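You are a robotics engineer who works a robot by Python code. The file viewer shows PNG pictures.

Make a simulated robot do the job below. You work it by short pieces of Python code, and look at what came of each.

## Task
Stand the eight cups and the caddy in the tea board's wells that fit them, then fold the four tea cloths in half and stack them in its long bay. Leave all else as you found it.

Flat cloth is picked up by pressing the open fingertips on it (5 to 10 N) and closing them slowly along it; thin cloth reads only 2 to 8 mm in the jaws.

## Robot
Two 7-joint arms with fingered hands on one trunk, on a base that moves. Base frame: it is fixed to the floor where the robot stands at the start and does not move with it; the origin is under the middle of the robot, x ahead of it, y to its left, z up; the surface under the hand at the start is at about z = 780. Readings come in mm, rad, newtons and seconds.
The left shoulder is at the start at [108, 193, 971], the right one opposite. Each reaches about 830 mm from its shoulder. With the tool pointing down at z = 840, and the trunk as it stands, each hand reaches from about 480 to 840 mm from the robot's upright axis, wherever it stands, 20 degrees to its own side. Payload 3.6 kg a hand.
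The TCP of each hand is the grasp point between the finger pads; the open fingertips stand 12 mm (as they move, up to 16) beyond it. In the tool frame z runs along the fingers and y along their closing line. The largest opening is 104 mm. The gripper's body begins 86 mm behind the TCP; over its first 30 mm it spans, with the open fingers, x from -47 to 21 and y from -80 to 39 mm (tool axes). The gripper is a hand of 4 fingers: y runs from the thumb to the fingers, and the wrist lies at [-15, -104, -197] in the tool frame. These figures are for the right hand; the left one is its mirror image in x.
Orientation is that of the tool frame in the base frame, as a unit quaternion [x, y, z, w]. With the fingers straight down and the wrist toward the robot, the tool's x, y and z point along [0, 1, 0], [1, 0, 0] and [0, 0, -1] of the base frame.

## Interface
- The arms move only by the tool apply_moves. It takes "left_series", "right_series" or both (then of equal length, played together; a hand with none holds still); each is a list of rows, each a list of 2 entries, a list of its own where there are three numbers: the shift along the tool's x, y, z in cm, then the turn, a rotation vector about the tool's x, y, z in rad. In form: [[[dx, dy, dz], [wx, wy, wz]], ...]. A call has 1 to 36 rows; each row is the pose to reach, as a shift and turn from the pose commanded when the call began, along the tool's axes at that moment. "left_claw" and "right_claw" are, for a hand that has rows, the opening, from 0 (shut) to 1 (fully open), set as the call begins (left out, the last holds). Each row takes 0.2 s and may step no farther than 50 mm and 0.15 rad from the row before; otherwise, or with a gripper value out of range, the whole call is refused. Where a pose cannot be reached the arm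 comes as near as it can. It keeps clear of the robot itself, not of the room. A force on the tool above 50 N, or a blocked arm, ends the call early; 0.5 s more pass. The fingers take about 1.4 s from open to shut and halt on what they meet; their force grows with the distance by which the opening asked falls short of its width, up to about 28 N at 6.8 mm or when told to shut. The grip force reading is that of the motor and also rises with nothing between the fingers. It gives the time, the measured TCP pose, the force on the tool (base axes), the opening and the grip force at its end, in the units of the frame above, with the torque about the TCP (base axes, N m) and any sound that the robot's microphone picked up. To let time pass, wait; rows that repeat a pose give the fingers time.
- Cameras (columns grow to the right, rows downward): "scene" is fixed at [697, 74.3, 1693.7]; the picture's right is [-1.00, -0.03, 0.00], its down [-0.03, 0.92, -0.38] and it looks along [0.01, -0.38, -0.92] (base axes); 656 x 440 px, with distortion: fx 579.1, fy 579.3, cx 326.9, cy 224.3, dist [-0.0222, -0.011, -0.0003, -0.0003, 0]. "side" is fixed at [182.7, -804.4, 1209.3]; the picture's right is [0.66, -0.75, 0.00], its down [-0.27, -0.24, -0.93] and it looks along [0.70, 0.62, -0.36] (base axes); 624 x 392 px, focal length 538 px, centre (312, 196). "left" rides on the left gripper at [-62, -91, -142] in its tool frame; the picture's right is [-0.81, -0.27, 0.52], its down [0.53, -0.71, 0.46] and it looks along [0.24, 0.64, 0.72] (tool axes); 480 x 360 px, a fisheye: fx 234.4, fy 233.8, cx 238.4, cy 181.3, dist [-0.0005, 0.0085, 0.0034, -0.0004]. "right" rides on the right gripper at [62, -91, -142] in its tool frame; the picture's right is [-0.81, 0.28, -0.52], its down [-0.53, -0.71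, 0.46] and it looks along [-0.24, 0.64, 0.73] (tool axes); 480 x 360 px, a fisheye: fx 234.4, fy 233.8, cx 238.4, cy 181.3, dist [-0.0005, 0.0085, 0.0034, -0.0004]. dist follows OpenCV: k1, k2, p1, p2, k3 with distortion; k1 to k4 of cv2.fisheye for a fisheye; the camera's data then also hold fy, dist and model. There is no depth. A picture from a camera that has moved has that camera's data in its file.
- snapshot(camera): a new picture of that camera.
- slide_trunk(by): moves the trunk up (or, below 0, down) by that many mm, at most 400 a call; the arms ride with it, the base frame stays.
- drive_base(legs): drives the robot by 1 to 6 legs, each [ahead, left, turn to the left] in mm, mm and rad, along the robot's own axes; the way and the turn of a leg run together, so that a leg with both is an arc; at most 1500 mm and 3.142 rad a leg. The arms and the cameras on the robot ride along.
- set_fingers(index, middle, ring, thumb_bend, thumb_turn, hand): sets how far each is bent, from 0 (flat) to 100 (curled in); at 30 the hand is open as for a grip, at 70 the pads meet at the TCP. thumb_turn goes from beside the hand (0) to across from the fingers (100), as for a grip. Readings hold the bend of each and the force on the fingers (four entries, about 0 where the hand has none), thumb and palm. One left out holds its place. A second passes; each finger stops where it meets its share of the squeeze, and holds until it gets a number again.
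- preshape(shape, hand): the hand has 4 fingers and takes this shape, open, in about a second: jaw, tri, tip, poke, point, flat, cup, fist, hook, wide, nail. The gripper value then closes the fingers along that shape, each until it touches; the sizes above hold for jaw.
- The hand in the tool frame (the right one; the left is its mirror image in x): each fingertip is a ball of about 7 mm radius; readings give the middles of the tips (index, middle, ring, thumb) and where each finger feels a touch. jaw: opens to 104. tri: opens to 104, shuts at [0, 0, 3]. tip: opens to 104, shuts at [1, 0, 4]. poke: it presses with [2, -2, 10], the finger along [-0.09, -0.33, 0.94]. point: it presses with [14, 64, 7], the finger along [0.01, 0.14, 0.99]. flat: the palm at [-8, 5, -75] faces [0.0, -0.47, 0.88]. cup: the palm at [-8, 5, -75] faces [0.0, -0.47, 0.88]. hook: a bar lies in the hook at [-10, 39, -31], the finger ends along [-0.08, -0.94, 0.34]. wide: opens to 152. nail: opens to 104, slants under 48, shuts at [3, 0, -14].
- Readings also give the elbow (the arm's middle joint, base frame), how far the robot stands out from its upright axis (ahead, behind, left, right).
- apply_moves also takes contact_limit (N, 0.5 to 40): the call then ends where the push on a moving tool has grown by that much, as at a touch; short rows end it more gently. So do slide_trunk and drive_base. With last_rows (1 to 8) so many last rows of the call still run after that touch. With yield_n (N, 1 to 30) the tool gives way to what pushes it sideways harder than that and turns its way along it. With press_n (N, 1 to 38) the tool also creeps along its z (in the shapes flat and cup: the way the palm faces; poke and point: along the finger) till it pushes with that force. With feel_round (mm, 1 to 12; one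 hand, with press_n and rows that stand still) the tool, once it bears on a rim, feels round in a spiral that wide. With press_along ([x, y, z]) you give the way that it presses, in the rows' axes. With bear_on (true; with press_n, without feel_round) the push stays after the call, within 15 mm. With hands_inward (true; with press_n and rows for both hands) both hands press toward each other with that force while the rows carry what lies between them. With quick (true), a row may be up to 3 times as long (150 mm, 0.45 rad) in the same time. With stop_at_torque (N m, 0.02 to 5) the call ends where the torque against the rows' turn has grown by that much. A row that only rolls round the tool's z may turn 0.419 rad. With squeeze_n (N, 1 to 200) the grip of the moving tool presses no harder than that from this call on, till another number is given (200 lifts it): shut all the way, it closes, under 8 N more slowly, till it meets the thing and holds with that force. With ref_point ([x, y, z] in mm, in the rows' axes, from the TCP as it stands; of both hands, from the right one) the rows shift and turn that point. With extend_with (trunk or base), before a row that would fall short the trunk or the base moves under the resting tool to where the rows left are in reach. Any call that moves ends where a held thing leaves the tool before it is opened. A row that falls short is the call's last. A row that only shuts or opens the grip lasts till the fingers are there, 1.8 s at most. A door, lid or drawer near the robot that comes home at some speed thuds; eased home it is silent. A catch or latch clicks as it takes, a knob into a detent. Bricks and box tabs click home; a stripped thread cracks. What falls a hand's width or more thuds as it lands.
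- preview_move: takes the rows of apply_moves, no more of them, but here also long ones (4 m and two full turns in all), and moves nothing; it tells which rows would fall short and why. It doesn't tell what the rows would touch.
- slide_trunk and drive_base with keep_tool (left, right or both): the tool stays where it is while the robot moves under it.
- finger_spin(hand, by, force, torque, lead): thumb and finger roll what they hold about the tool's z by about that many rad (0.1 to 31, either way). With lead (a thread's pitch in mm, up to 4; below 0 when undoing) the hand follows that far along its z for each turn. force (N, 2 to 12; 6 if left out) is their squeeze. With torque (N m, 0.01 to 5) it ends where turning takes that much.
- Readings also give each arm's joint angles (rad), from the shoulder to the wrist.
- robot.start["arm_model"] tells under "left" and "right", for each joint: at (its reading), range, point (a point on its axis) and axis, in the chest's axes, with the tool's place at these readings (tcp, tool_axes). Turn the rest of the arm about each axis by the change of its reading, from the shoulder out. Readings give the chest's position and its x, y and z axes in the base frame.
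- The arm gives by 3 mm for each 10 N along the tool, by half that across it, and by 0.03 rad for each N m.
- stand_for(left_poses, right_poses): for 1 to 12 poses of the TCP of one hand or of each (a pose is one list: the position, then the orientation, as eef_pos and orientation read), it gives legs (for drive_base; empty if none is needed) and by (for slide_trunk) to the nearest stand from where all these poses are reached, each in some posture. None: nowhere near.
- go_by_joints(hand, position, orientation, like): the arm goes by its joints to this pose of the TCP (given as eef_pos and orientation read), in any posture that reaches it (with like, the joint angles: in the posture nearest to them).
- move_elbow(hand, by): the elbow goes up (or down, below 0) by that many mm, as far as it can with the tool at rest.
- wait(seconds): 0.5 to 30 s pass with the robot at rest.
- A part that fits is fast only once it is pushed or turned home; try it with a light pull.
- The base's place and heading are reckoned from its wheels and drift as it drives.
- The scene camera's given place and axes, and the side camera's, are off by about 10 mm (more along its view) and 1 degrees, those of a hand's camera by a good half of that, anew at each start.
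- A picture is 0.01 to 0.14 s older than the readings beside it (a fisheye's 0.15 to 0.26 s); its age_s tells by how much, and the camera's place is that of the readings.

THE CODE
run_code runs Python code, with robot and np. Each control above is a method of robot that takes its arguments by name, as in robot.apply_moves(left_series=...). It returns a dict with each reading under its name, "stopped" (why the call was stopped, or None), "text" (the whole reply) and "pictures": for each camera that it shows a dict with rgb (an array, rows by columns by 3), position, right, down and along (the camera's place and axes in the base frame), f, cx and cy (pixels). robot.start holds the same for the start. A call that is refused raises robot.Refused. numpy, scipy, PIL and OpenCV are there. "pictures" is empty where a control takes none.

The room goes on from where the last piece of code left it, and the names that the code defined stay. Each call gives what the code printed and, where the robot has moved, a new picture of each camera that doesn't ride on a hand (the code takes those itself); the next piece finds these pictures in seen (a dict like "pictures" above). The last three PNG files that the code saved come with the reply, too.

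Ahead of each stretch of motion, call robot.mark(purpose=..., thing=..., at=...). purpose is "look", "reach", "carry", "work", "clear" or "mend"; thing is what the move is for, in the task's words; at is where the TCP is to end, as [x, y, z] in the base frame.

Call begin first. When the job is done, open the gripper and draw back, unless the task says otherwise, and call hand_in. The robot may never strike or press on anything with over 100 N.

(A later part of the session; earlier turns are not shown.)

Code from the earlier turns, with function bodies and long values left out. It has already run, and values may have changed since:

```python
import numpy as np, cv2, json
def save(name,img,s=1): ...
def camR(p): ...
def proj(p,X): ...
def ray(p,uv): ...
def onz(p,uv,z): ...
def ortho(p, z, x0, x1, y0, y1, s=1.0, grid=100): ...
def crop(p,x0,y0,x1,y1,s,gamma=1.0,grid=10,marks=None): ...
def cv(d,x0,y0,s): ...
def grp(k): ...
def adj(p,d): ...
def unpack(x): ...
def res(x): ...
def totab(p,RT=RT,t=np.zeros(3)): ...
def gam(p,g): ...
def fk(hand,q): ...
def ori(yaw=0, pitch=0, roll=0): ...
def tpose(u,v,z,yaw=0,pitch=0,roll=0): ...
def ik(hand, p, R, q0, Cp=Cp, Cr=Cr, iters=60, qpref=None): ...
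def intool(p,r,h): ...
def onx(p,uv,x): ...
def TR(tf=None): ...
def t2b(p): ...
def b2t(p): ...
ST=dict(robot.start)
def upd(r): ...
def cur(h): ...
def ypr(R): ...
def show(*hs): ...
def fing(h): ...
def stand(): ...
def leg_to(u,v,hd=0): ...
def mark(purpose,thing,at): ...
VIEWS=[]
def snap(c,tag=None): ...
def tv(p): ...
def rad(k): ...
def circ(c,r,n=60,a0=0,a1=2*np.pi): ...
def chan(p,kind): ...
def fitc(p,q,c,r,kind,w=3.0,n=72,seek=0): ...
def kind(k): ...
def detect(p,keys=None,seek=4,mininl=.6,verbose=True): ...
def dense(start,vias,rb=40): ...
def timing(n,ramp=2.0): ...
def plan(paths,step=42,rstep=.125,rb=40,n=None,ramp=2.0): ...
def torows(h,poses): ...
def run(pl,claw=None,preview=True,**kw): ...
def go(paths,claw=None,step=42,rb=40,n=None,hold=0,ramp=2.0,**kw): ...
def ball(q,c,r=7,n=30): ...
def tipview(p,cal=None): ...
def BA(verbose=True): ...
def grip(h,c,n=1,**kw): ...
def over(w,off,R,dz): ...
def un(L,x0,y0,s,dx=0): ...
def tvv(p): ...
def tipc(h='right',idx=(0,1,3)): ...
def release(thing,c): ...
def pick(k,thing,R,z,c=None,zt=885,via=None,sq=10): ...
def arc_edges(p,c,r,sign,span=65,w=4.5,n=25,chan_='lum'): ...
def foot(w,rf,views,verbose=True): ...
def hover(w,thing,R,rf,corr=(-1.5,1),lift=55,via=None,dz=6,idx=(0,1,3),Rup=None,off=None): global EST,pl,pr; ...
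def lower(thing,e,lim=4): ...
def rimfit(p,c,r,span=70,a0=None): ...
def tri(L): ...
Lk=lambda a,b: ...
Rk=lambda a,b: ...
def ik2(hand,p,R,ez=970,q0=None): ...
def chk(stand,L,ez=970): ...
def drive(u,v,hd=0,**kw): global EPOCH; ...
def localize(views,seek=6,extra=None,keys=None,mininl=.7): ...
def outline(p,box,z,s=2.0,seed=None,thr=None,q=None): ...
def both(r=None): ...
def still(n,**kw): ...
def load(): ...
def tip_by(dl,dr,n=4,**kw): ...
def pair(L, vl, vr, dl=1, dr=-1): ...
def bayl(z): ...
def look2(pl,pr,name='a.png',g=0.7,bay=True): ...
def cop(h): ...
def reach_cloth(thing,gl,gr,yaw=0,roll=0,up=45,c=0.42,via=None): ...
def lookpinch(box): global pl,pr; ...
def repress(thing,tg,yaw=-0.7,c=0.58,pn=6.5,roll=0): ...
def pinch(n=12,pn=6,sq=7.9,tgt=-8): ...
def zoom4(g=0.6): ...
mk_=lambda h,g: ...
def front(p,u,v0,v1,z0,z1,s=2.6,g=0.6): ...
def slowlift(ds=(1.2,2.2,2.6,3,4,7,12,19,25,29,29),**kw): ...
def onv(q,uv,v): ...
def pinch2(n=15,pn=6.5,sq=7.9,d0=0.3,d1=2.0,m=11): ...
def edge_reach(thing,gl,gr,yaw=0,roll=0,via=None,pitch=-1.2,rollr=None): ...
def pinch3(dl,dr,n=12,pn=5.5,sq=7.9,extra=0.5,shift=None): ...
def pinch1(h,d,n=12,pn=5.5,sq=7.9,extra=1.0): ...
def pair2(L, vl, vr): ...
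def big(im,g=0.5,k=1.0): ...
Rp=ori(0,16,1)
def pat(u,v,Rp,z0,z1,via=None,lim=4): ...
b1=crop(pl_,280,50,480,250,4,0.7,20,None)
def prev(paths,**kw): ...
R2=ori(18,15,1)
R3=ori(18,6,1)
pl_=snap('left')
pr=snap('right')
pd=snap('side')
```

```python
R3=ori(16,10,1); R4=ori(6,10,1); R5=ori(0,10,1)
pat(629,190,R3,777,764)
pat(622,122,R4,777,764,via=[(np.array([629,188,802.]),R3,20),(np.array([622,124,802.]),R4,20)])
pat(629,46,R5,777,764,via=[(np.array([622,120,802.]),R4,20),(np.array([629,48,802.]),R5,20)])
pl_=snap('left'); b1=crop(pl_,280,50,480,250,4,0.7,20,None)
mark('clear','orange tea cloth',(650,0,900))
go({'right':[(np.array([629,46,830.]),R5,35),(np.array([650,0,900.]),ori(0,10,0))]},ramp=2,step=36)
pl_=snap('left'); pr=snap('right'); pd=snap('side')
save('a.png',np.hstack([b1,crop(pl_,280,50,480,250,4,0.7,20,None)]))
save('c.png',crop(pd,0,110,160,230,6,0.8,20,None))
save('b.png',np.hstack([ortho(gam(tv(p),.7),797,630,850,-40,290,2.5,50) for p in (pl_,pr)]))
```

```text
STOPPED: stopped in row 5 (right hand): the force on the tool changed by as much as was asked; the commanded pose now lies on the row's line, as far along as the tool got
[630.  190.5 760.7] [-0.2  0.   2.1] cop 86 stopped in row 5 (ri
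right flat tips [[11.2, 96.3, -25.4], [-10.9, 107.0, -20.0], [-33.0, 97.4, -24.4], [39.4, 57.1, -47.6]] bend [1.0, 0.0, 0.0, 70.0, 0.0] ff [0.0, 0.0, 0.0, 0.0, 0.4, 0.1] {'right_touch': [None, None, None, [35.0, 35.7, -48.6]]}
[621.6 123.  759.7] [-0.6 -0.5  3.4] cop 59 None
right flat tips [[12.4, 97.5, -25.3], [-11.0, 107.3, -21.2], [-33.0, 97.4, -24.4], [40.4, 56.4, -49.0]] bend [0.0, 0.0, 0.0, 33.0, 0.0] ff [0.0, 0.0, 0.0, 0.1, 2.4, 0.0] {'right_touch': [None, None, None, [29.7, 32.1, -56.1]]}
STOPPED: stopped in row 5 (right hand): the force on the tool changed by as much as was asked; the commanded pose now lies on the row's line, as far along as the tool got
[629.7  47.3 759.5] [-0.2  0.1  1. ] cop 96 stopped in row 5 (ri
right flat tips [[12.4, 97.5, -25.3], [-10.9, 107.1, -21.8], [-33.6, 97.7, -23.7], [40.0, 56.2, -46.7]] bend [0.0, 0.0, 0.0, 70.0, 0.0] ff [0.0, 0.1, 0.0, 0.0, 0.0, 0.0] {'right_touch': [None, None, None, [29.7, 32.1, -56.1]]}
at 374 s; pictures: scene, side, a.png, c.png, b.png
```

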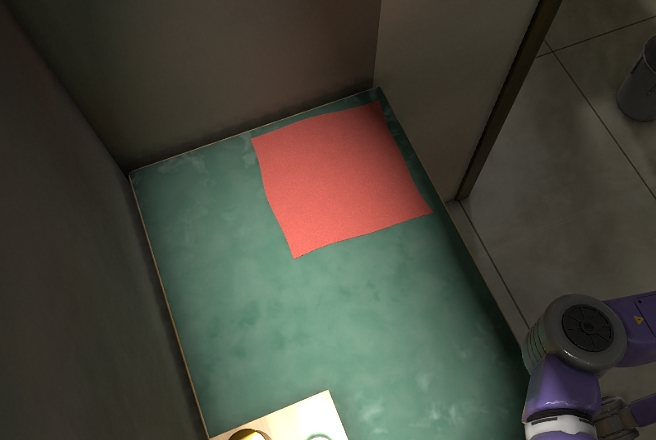

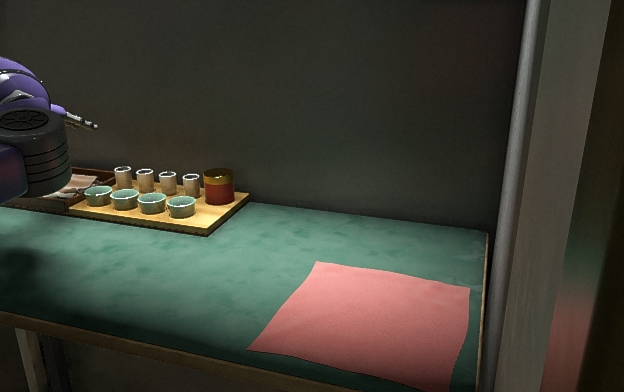

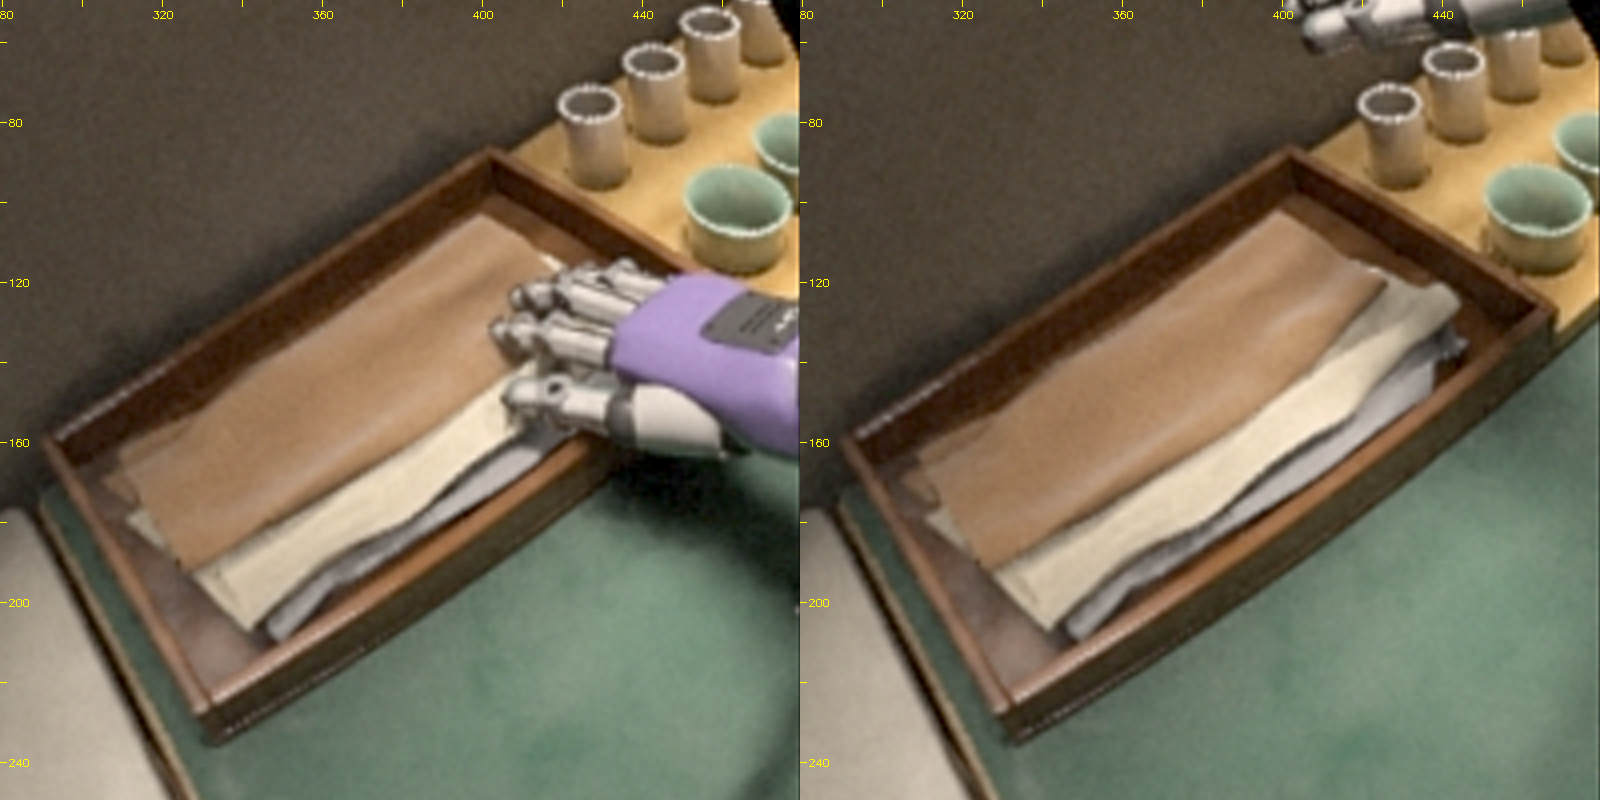

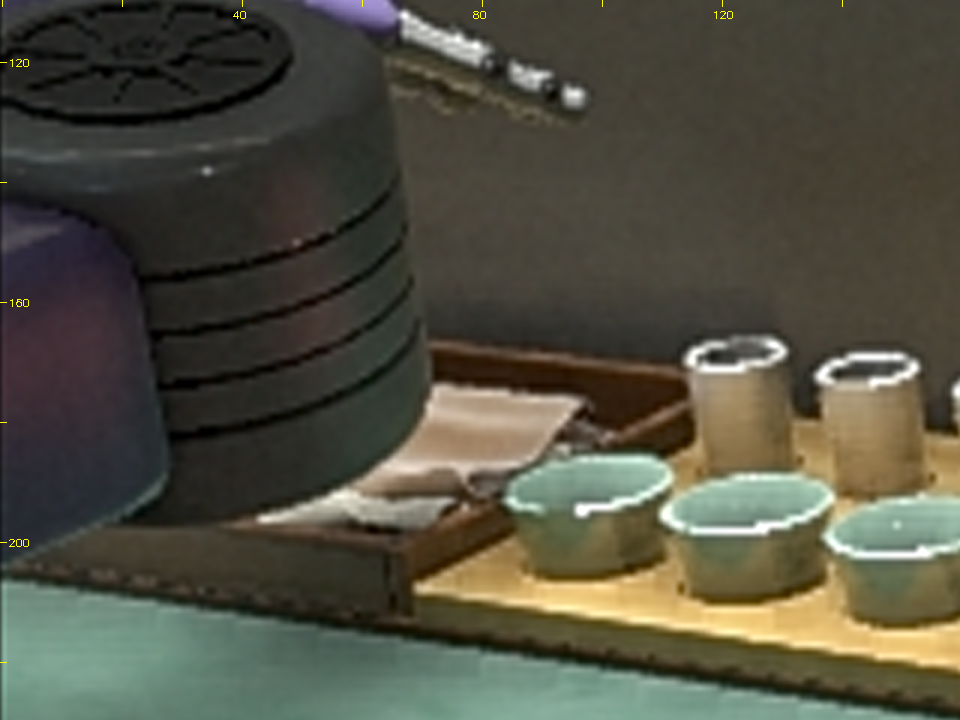

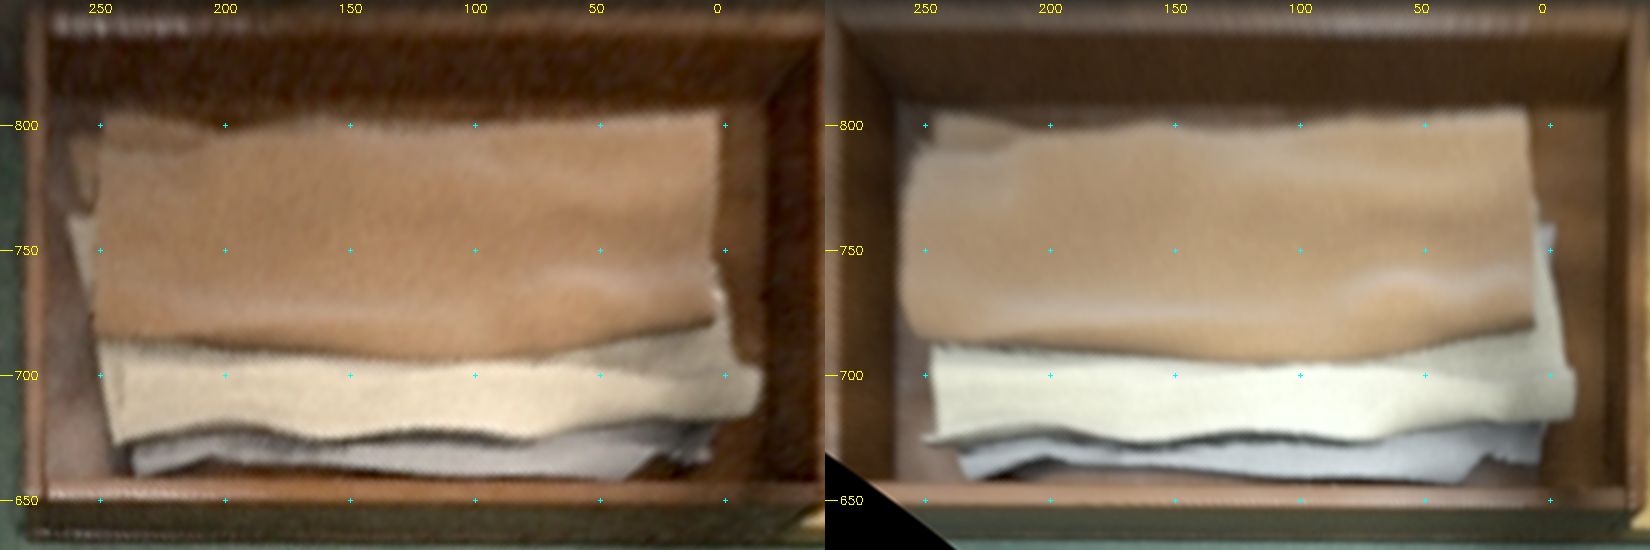

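```python
for i,p in enumerate(VIEWS[-70:],len(VIEWS)-70):
    h=p['cam'] if p['cam'] in('left','right') else 'right'
    print(i,p['cam'],p['tag'],round(p['st'].get('time',0),1) if 'time' in p['st'] else '',np.round(b2t(p['st'][h+'_eef_pos'])) if h+'_eef_pos' in p['st'] else '')
print(list(ST.keys()))
save('a.png',ortho(tv(dict(robot.start['pictures']['scene'],cam='scene')),780,300,850,-850,-150,1.6,50))
```

```text
172 right pinch  [ 578. -232.  808.]
173 left pinch  [584. -43. 809.]
174 right pinch  [ 578. -232.  808.]
175 left pinch  [584. -43. 809.]
176 side x  [ 578. -232.  808.]
177 right pinch  [ 562. -231.  792.]
178 left pinch  [584. -43. 809.]
179 right pinch  [ 563. -231.  793.]
180 left pinch  [584. -43. 809.]
181 right pinch  [ 561. -231.  838.]
182 left pinch  [575. -45. 842.]
183 right hang  [ 608.   28. 1063.]
184 left hang  [ 613.  215. 1062.]
185 side x  [ 608.   28. 1063.]
186 right hang  [ 608.   28. 1063.]
187 left hang  [ 613.  215. 1062.]
188 side x  [ 608.   28. 1063.]
189 right pinch  [632.  31. 871.]
190 left pinch  [636. 218. 886.]
191 right pinch  [752.  31. 821.]
192 left pinch  [753. 218. 822.]
193 side x  [752.  31. 821.]
194 right pinch  [778.  31. 818.]
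195 left pinch  [783. 218. 819.]
196 side x  [778.  31. 818.]
197 right bay  [690.   5. 905.]
198 left bay  [690. 200. 904.]
199 side x  [690.   5. 905.]
200 side x  [690.   5. 905.]
201 side x  [690.   5. 905.]
202 side x  [690.   5. 905.]
203 side x  [690.   5. 905.]
204 side x  [690.   5. 905.]
205 side x  [690.   5. 905.]
206 side x  [690.   5. 905.]
207 side x  [690.   5. 905.]
208 side x  [690.   5. 905.]
209 side x  [690.   5. 905.]
210 side x  [690.   5. 905.]
211 side x  [690.   5. 905.]
212 side x  [690.   5. 905.]
213 side x  [690.   5. 905.]
214 side x  [690.   5. 905.]
215 side x  [690.   5. 905.]
216 right flat  [690.   6. 905.]
217 side x  [690.   6. 905.]
218 left flat  [ 560.  331. 1009.]
219 right None  [690.   6. 905.]
220 left None  [ 560.  331. 1009.]
221 scene None  [690.   6. 905.]
222 side None  [690.   6. 905.]
223 right None  [721.  46. 744.]
224 left None  [ 560.  331. 1009.]
225 side None  [721.  46. 744.]
226 right None  [706.  45. 746.]
227 left None  [ 560.  331. 1009.]
228 side None  [706.  45. 746.]
229 left None  [ 560.  331. 1009.]
230 right None  [700. 114. 794.]
231 left None  [ 560.  331. 1009.]
232 side None  [700. 114. 794.]
233 left None  [ 560.  331. 1009.]
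234 left None  [ 560.  331. 1009.]
235 left None  [ 560.  331. 1009.]
236 right None  [628. 182. 822.]
237 side None  [628. 182. 822.]
238 left None  [ 560.  331. 1009.]
239 left None  [ 560.  331. 1009.]
240 right None  [650.  -1. 900.]
241 side None  [650.  -1. 900.]
['stopped', 'text', 'time_s', 'left_eef_pos', 'left_orientation', 'left_force', 'left_ft_torque', 'left_finger_gap', 'left_grasp_force', 'left_shape', 'left_bend', 'left_finger forces', 'left_fingertips', 'left_joint angles', 'left_elbow', 'right_eef_pos', 'right_orientation', 'right_force', 'right_ft_torque', 'right_finger_gap', 'right_grasp_force', 'right_shape', 'right_bend', 'right_finger forces', 'right_fingertips', 'right_joint angles', 'right_elbow', 'trunk travel left (down, up)', 'robot x, y, heading', 'stands out', 'chest position', 'chest axes', 'pictures', 'arm_model', "left joints allow a turn about the tool's z of", "right joints allow a turn about the tool's z of", 'left_mean force', 'right_mean force', 'right_touch', 'stopped in row 7 (right hand)', 'stopped in row 5 (right hand)', 'stopped in row 6 (right hand)', 'stopped in row 4 (left hand)', 'left_touch', 'stopped in row 14 (right hand)', 'stopped in row 10 (right hand)', 'stopped in row 9 (right hand)', 'stopped in row 4 (right hand)', 'stopped in row 8 (right hand)']
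at 374 s; pictures: a.png
```

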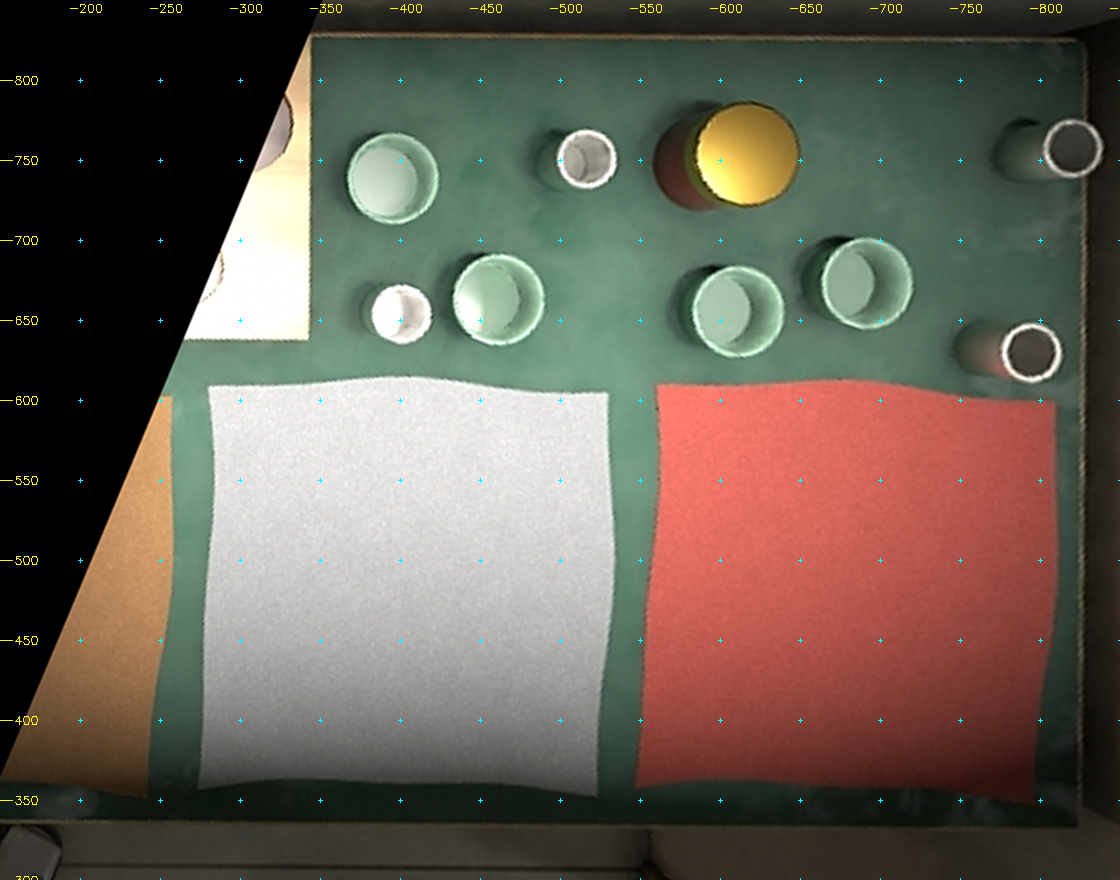

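```python
save('a.png',np.vstack([np.hstack([crop(VIEWS[i+1],0,0,480,360,1.9,0.7,20,None),crop(VIEWS[i],0,0,480,360,1.9,0.7,20,None)]) for i in (189,191)]))
def avgsnap(c,n=8):
    ps=[robot.snapshot(camera=c)['pictures'][c] for _ in range(n)]
    p=snap(c); p['rgb']=np.mean([q['rgb'] for q in ps]+[p['rgb']],0); return p
pL=avgsnap('left'); pR=avgsnap('right'); pS=avgsnap('side')
save('b.png',np.hstack([crop(pL,290,135,370,215,10,0.7,10,None),crop(pL,385,85,465,165,10,0.7,10,None)]))
save('c.png',np.hstack([crop(pS,60,160,120,205,14,0.7,10,None),crop(pR,0,60,280,340,2.25,0.7,20,None)]))
```

```text
at 374 s; pictures: a.png, b.png, c.png
```

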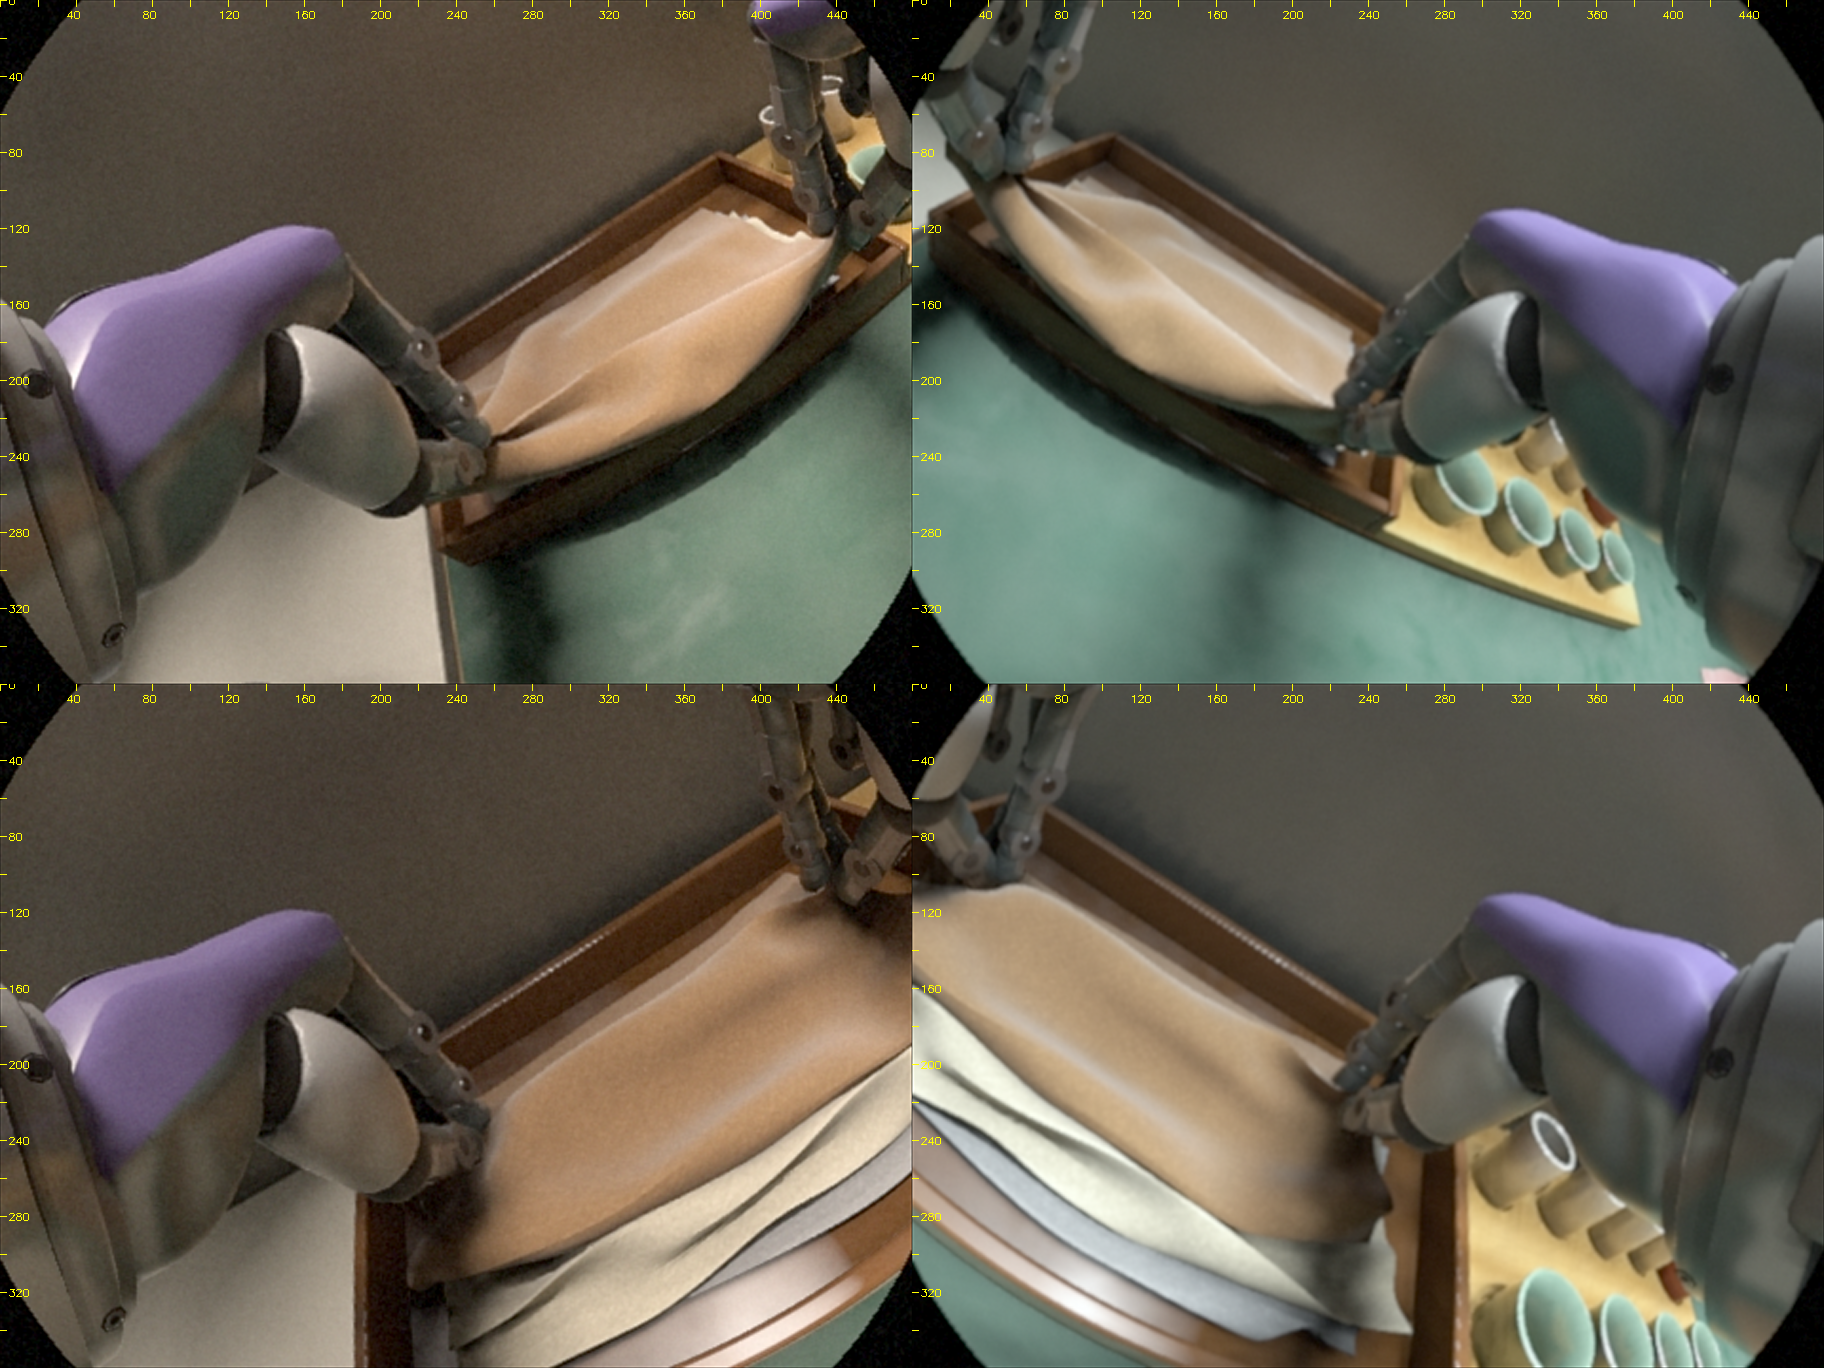

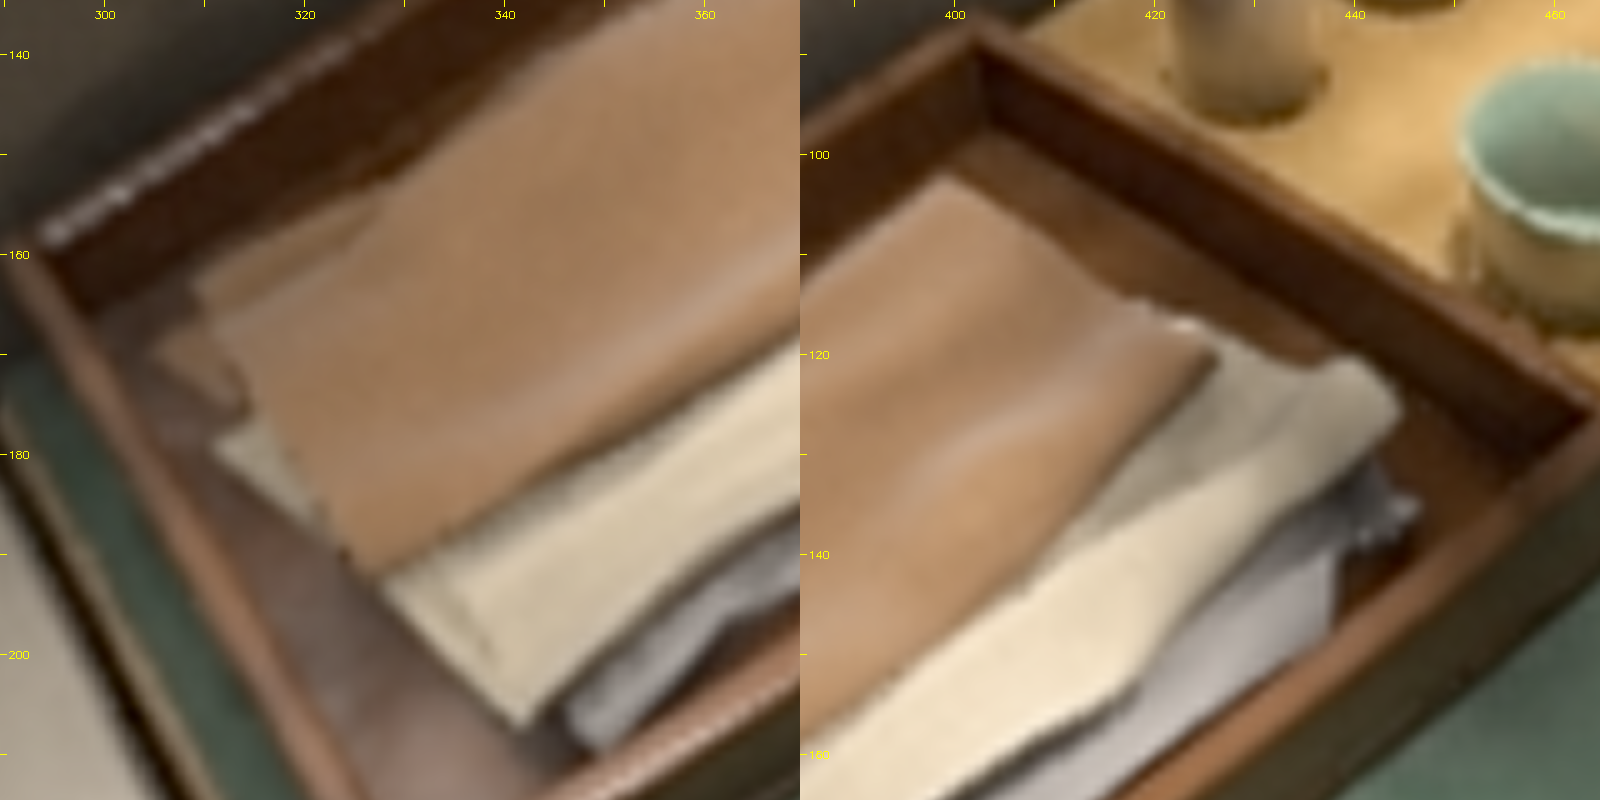

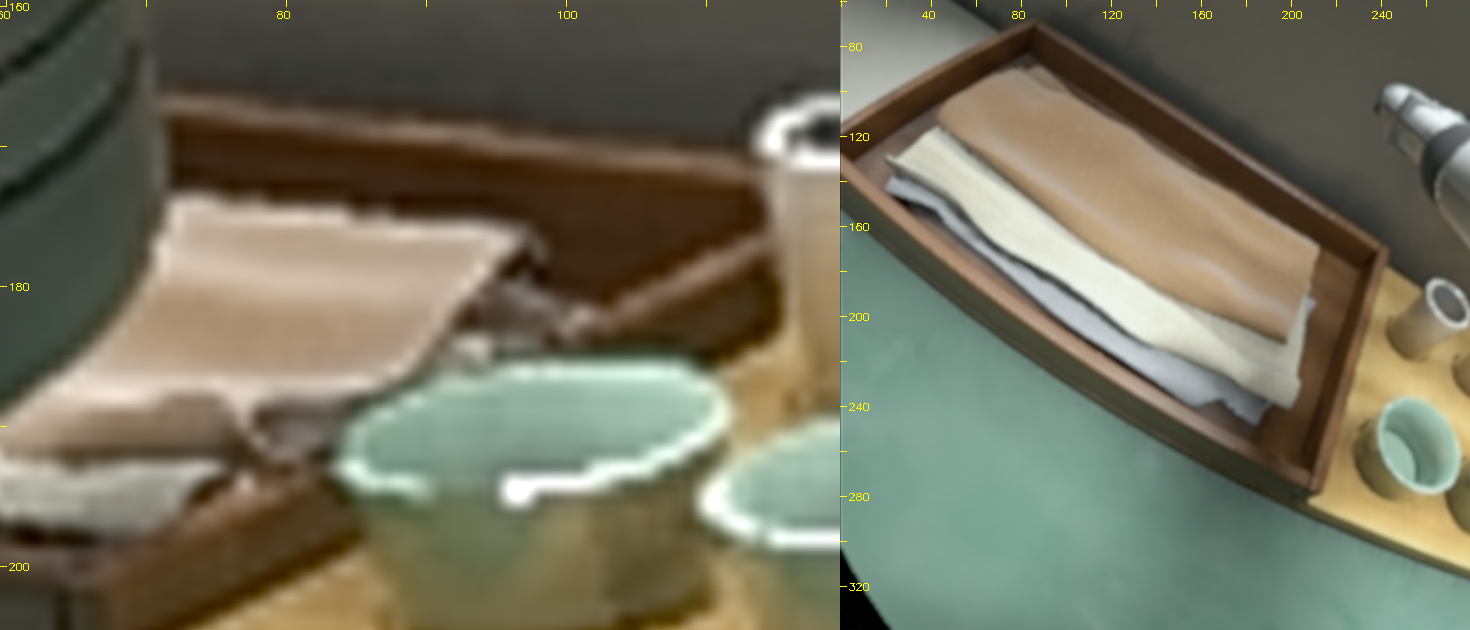

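```python
save('a.png',np.hstack([crop(VIEWS[190],220,80,460,280,4,0.9,20,None),crop(VIEWS[189],20,60,260,260,4,0.9,20,None)]))
save('b.png',np.vstack([np.hstack([ortho(gam(tv(VIEWS[j]),.8),797,630,850,-40,290,2.5,50) for j in (i+1,i)]) for i in (189,191,197)]))
save('c.png',np.vstack([np.hstack([crop(VIEWS[i+1],0,0,480,360,1.9,0.7,20,None),crop(VIEWS[i],0,0,480,360,1.9,0.7,20,None)]) for i in (186,194)]))
q=tvv(pS)
for uv in[(97,176),(98.3,177.7),(92,181),(88,186),(77,188),(79,192),(95,180),(100,183)]: print(uv,onv(q,np.array(uv,float),5).round(0))
```

```text
(97, 176) [778.   5. 816.]
(98.3, 177.7) [781.   5. 811.]
(92, 181) [760.   5. 810.]
(88, 186) [745.   5. 803.]
(77, 188) [712.   5. 810.]
(79, 192) [716.   5. 800.]
(95, 180) [770.   5. 809.]
(100, 183) [784.   5. 797.]
at 374 s; pictures: a.png, b.png, c.png
```

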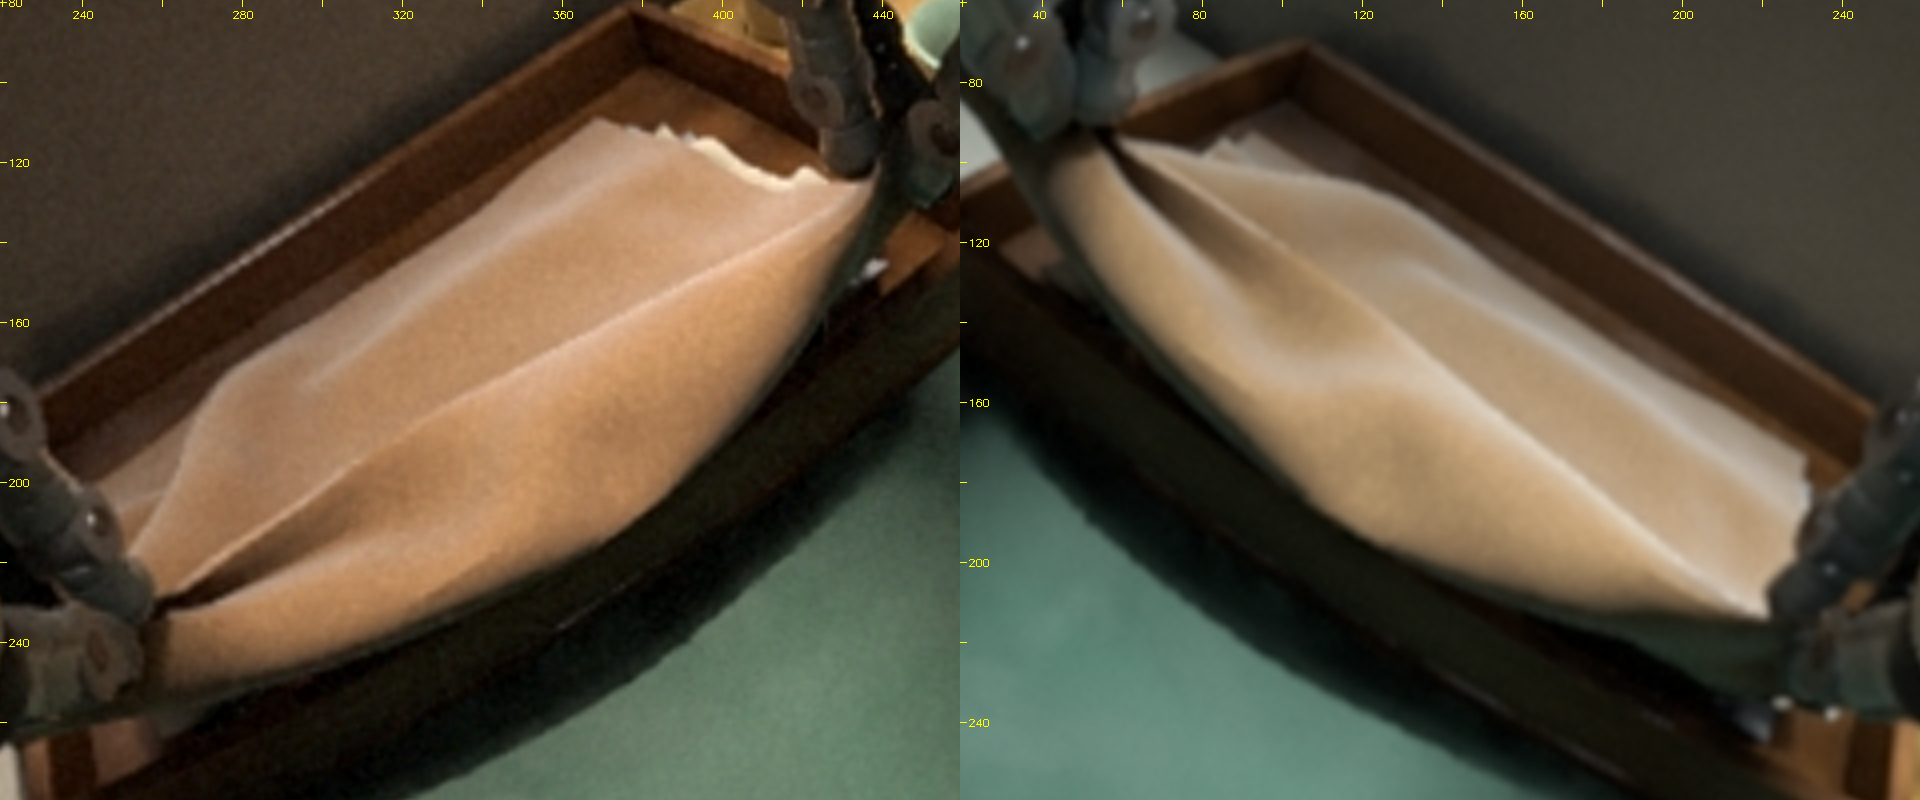

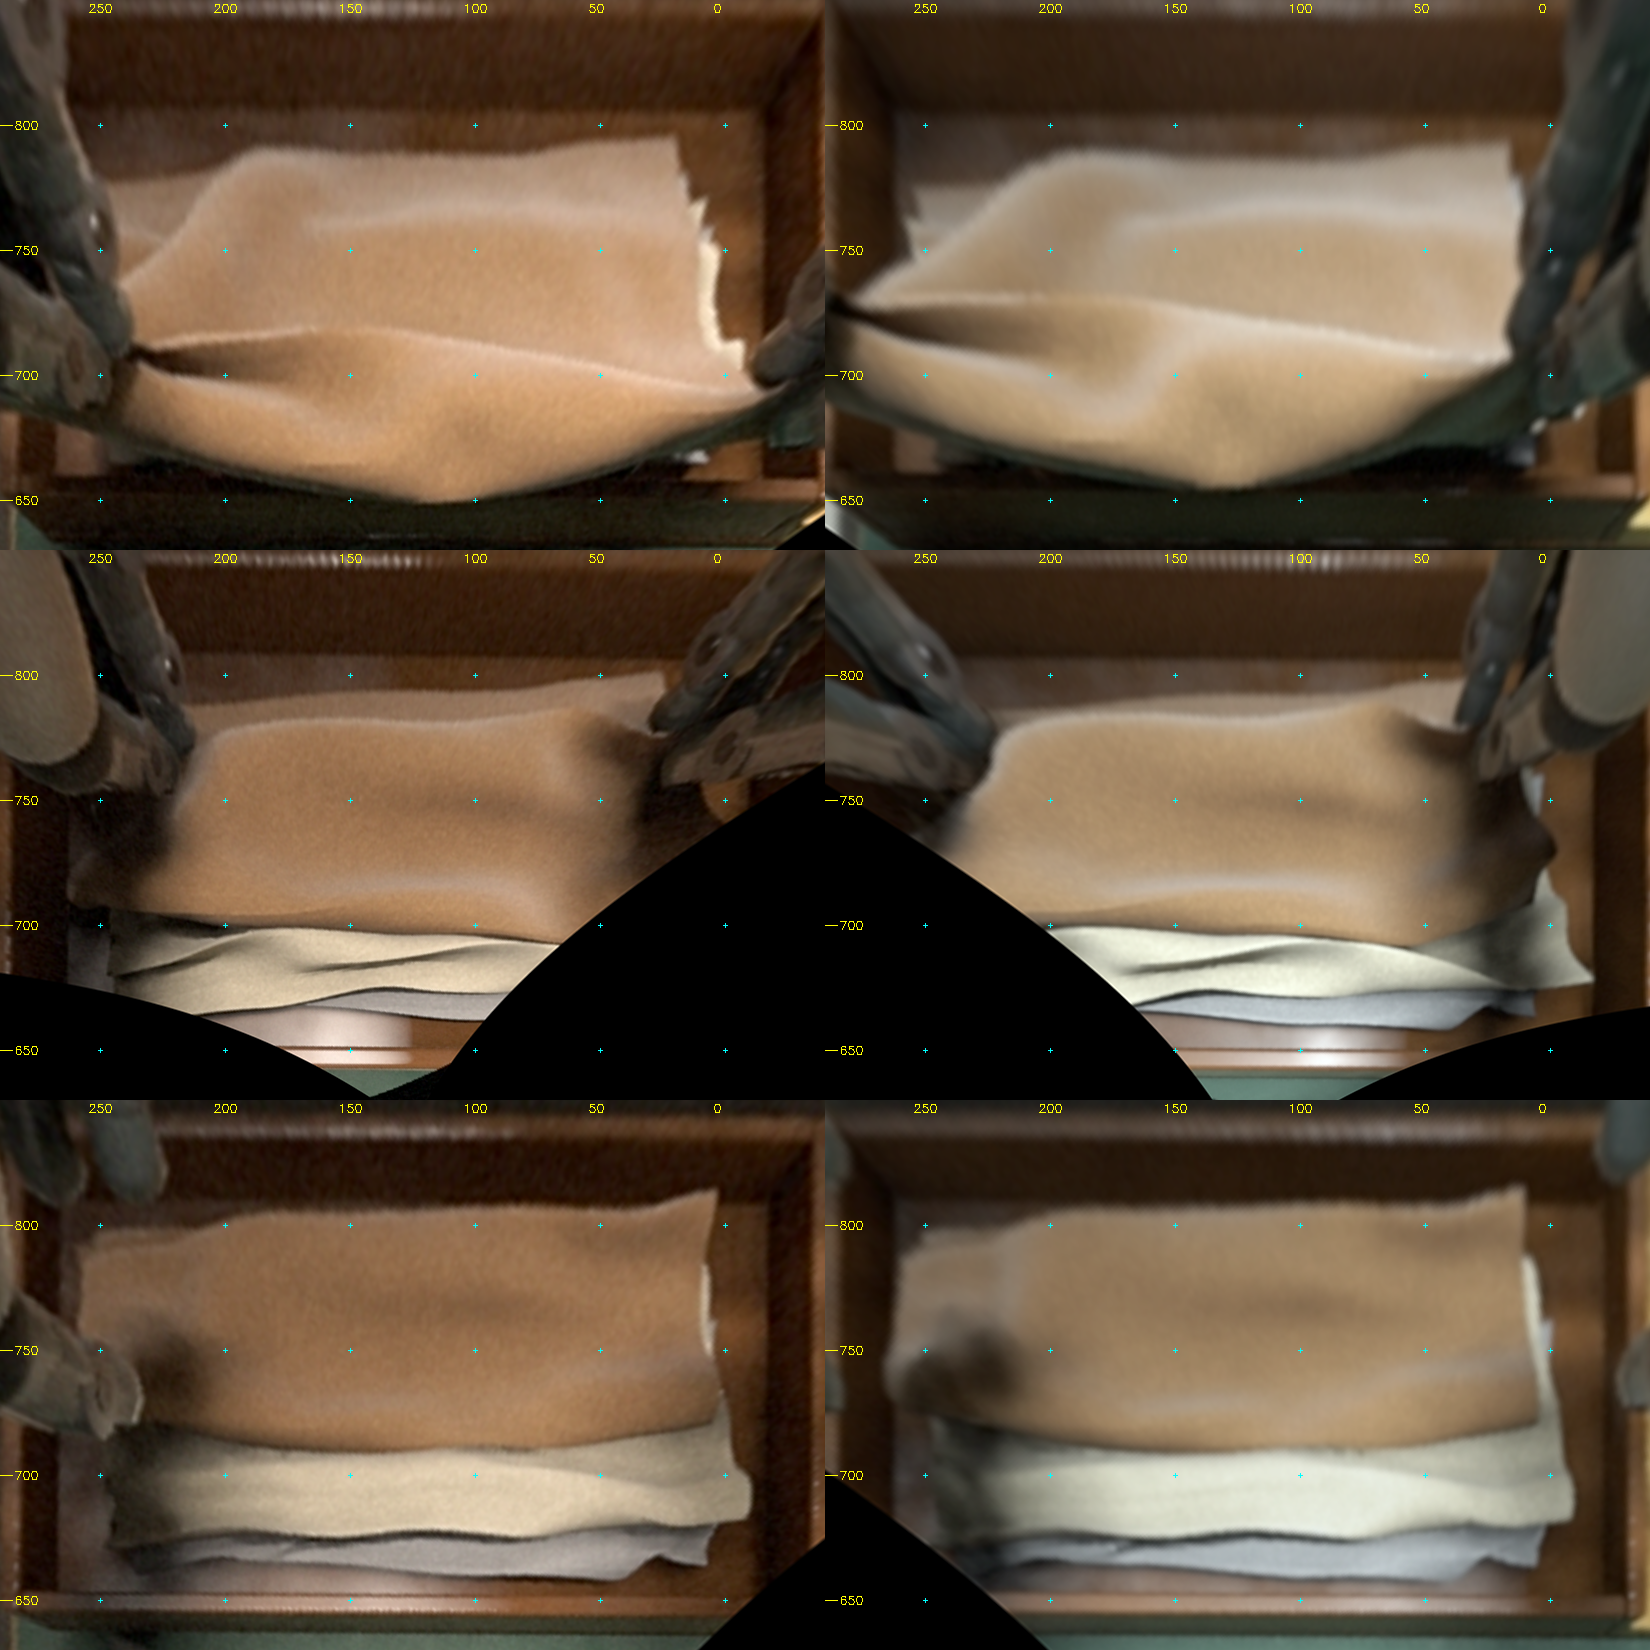

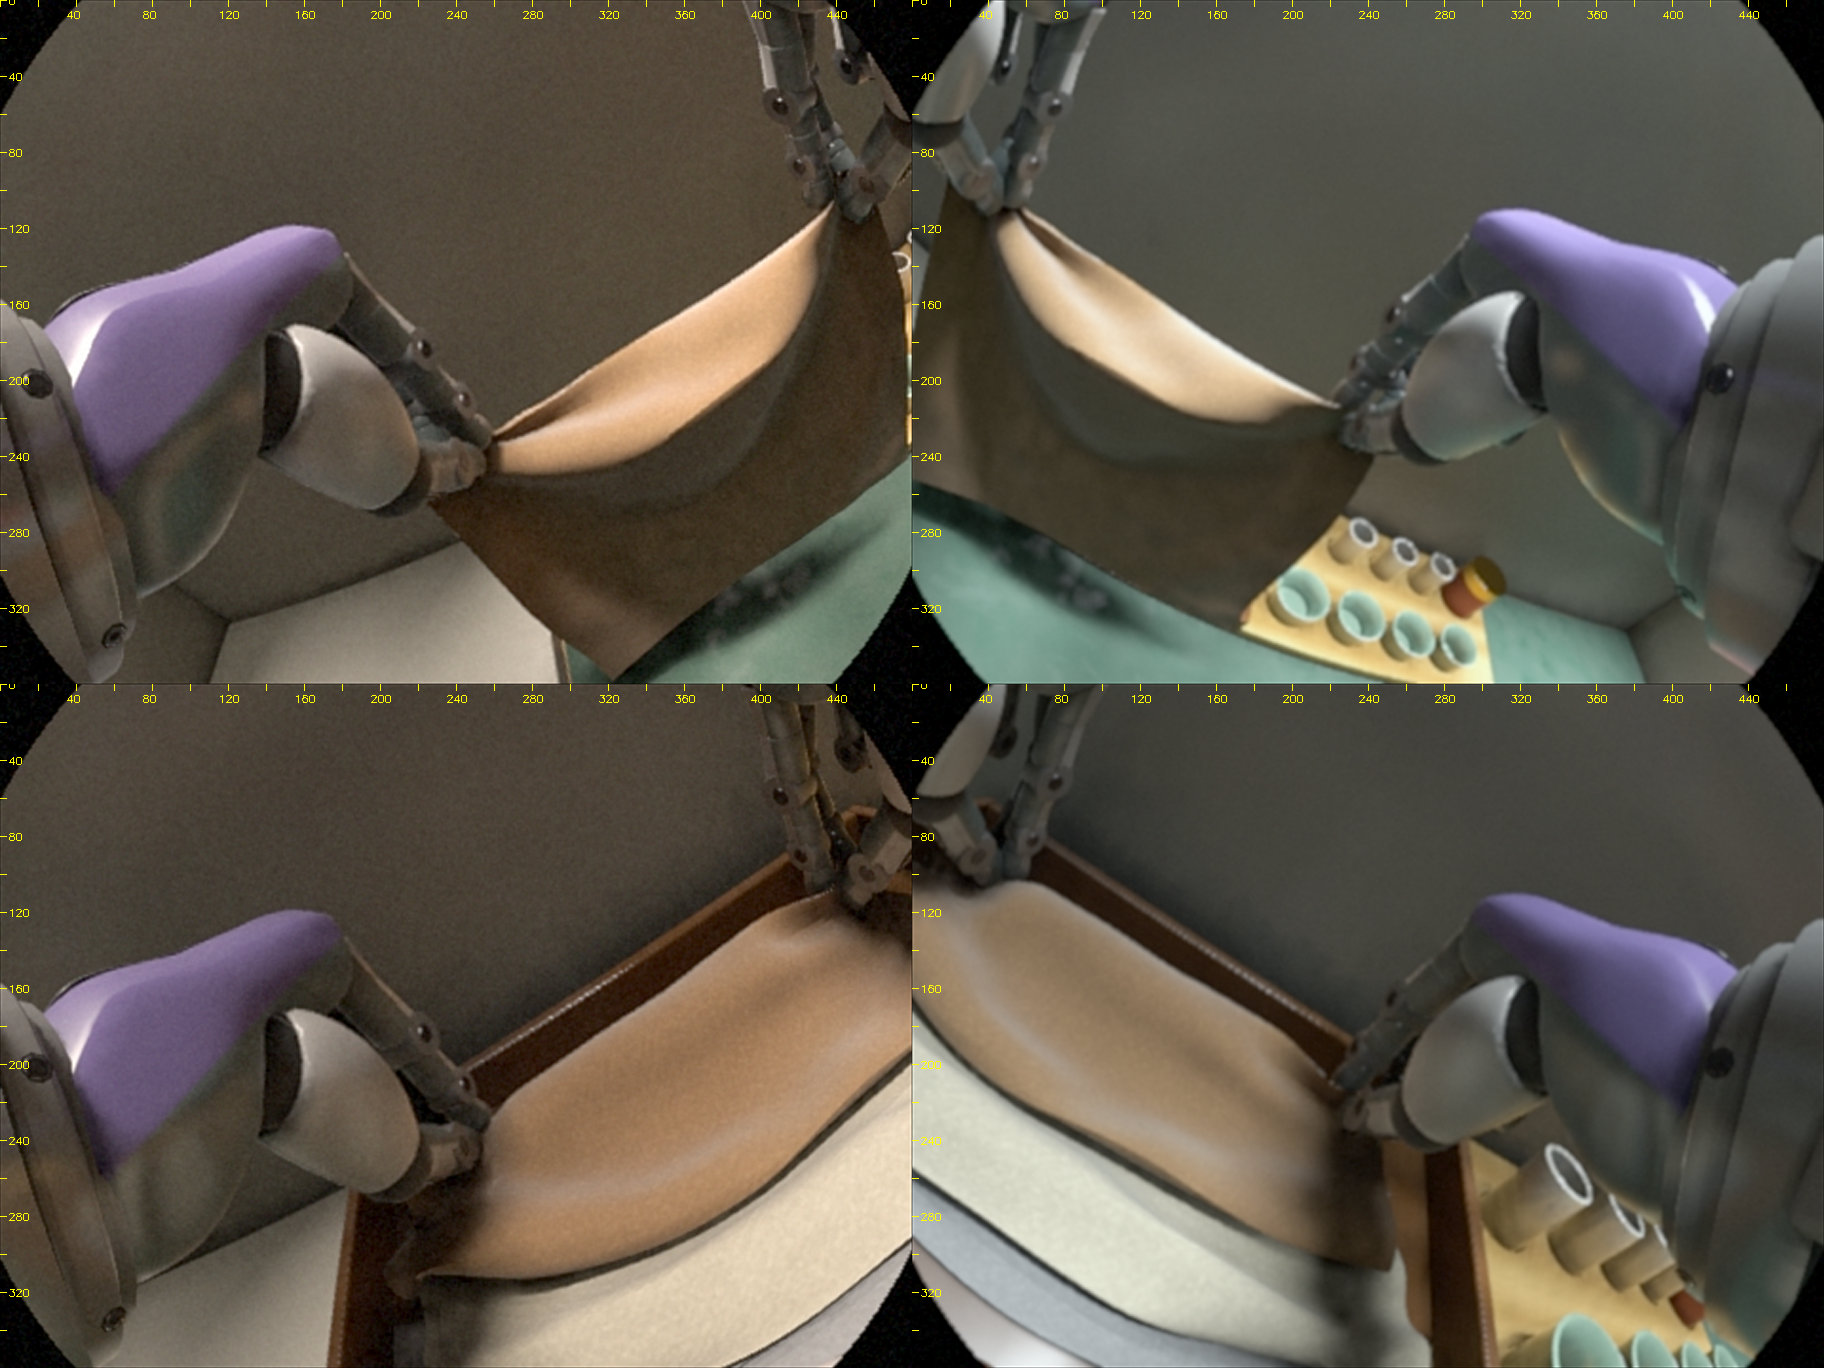

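```python
def avgv(ids):
    p=dict(VIEWS[ids[0]]); p['rgb']=np.mean([VIEWS[i]['rgb'].astype(float) for i in ids],0); return p
pS2=avgsnap('side',24)
A=[VIEWS[193],VIEWS[196],avgv(list(range(199,216))),VIEWS[232],VIEWS[237],pS2]
ims=[crop(p,68,160,118,200,12,0.6,10,None) for p in A]
save('a.png',np.vstack([np.hstack(ims[:3]),np.hstack(ims[3:])]))
save('b.png',np.hstack([crop(VIEWS[185],0,0,200,240,4,0.6,20,None),crop(VIEWS[188],0,0,200,240,4,0.6,20,None)]))
save('c.png',np.vstack([np.hstack([crop(VIEWS[i+1],0,0,480,360,1.9,0.8,20,None),crop(VIEWS[i],0,0,480,360,1.9,0.8,20,None)]) for i in (179,181)]))
```

```text
at 374 s; pictures: a.png, b.png, c.png
```

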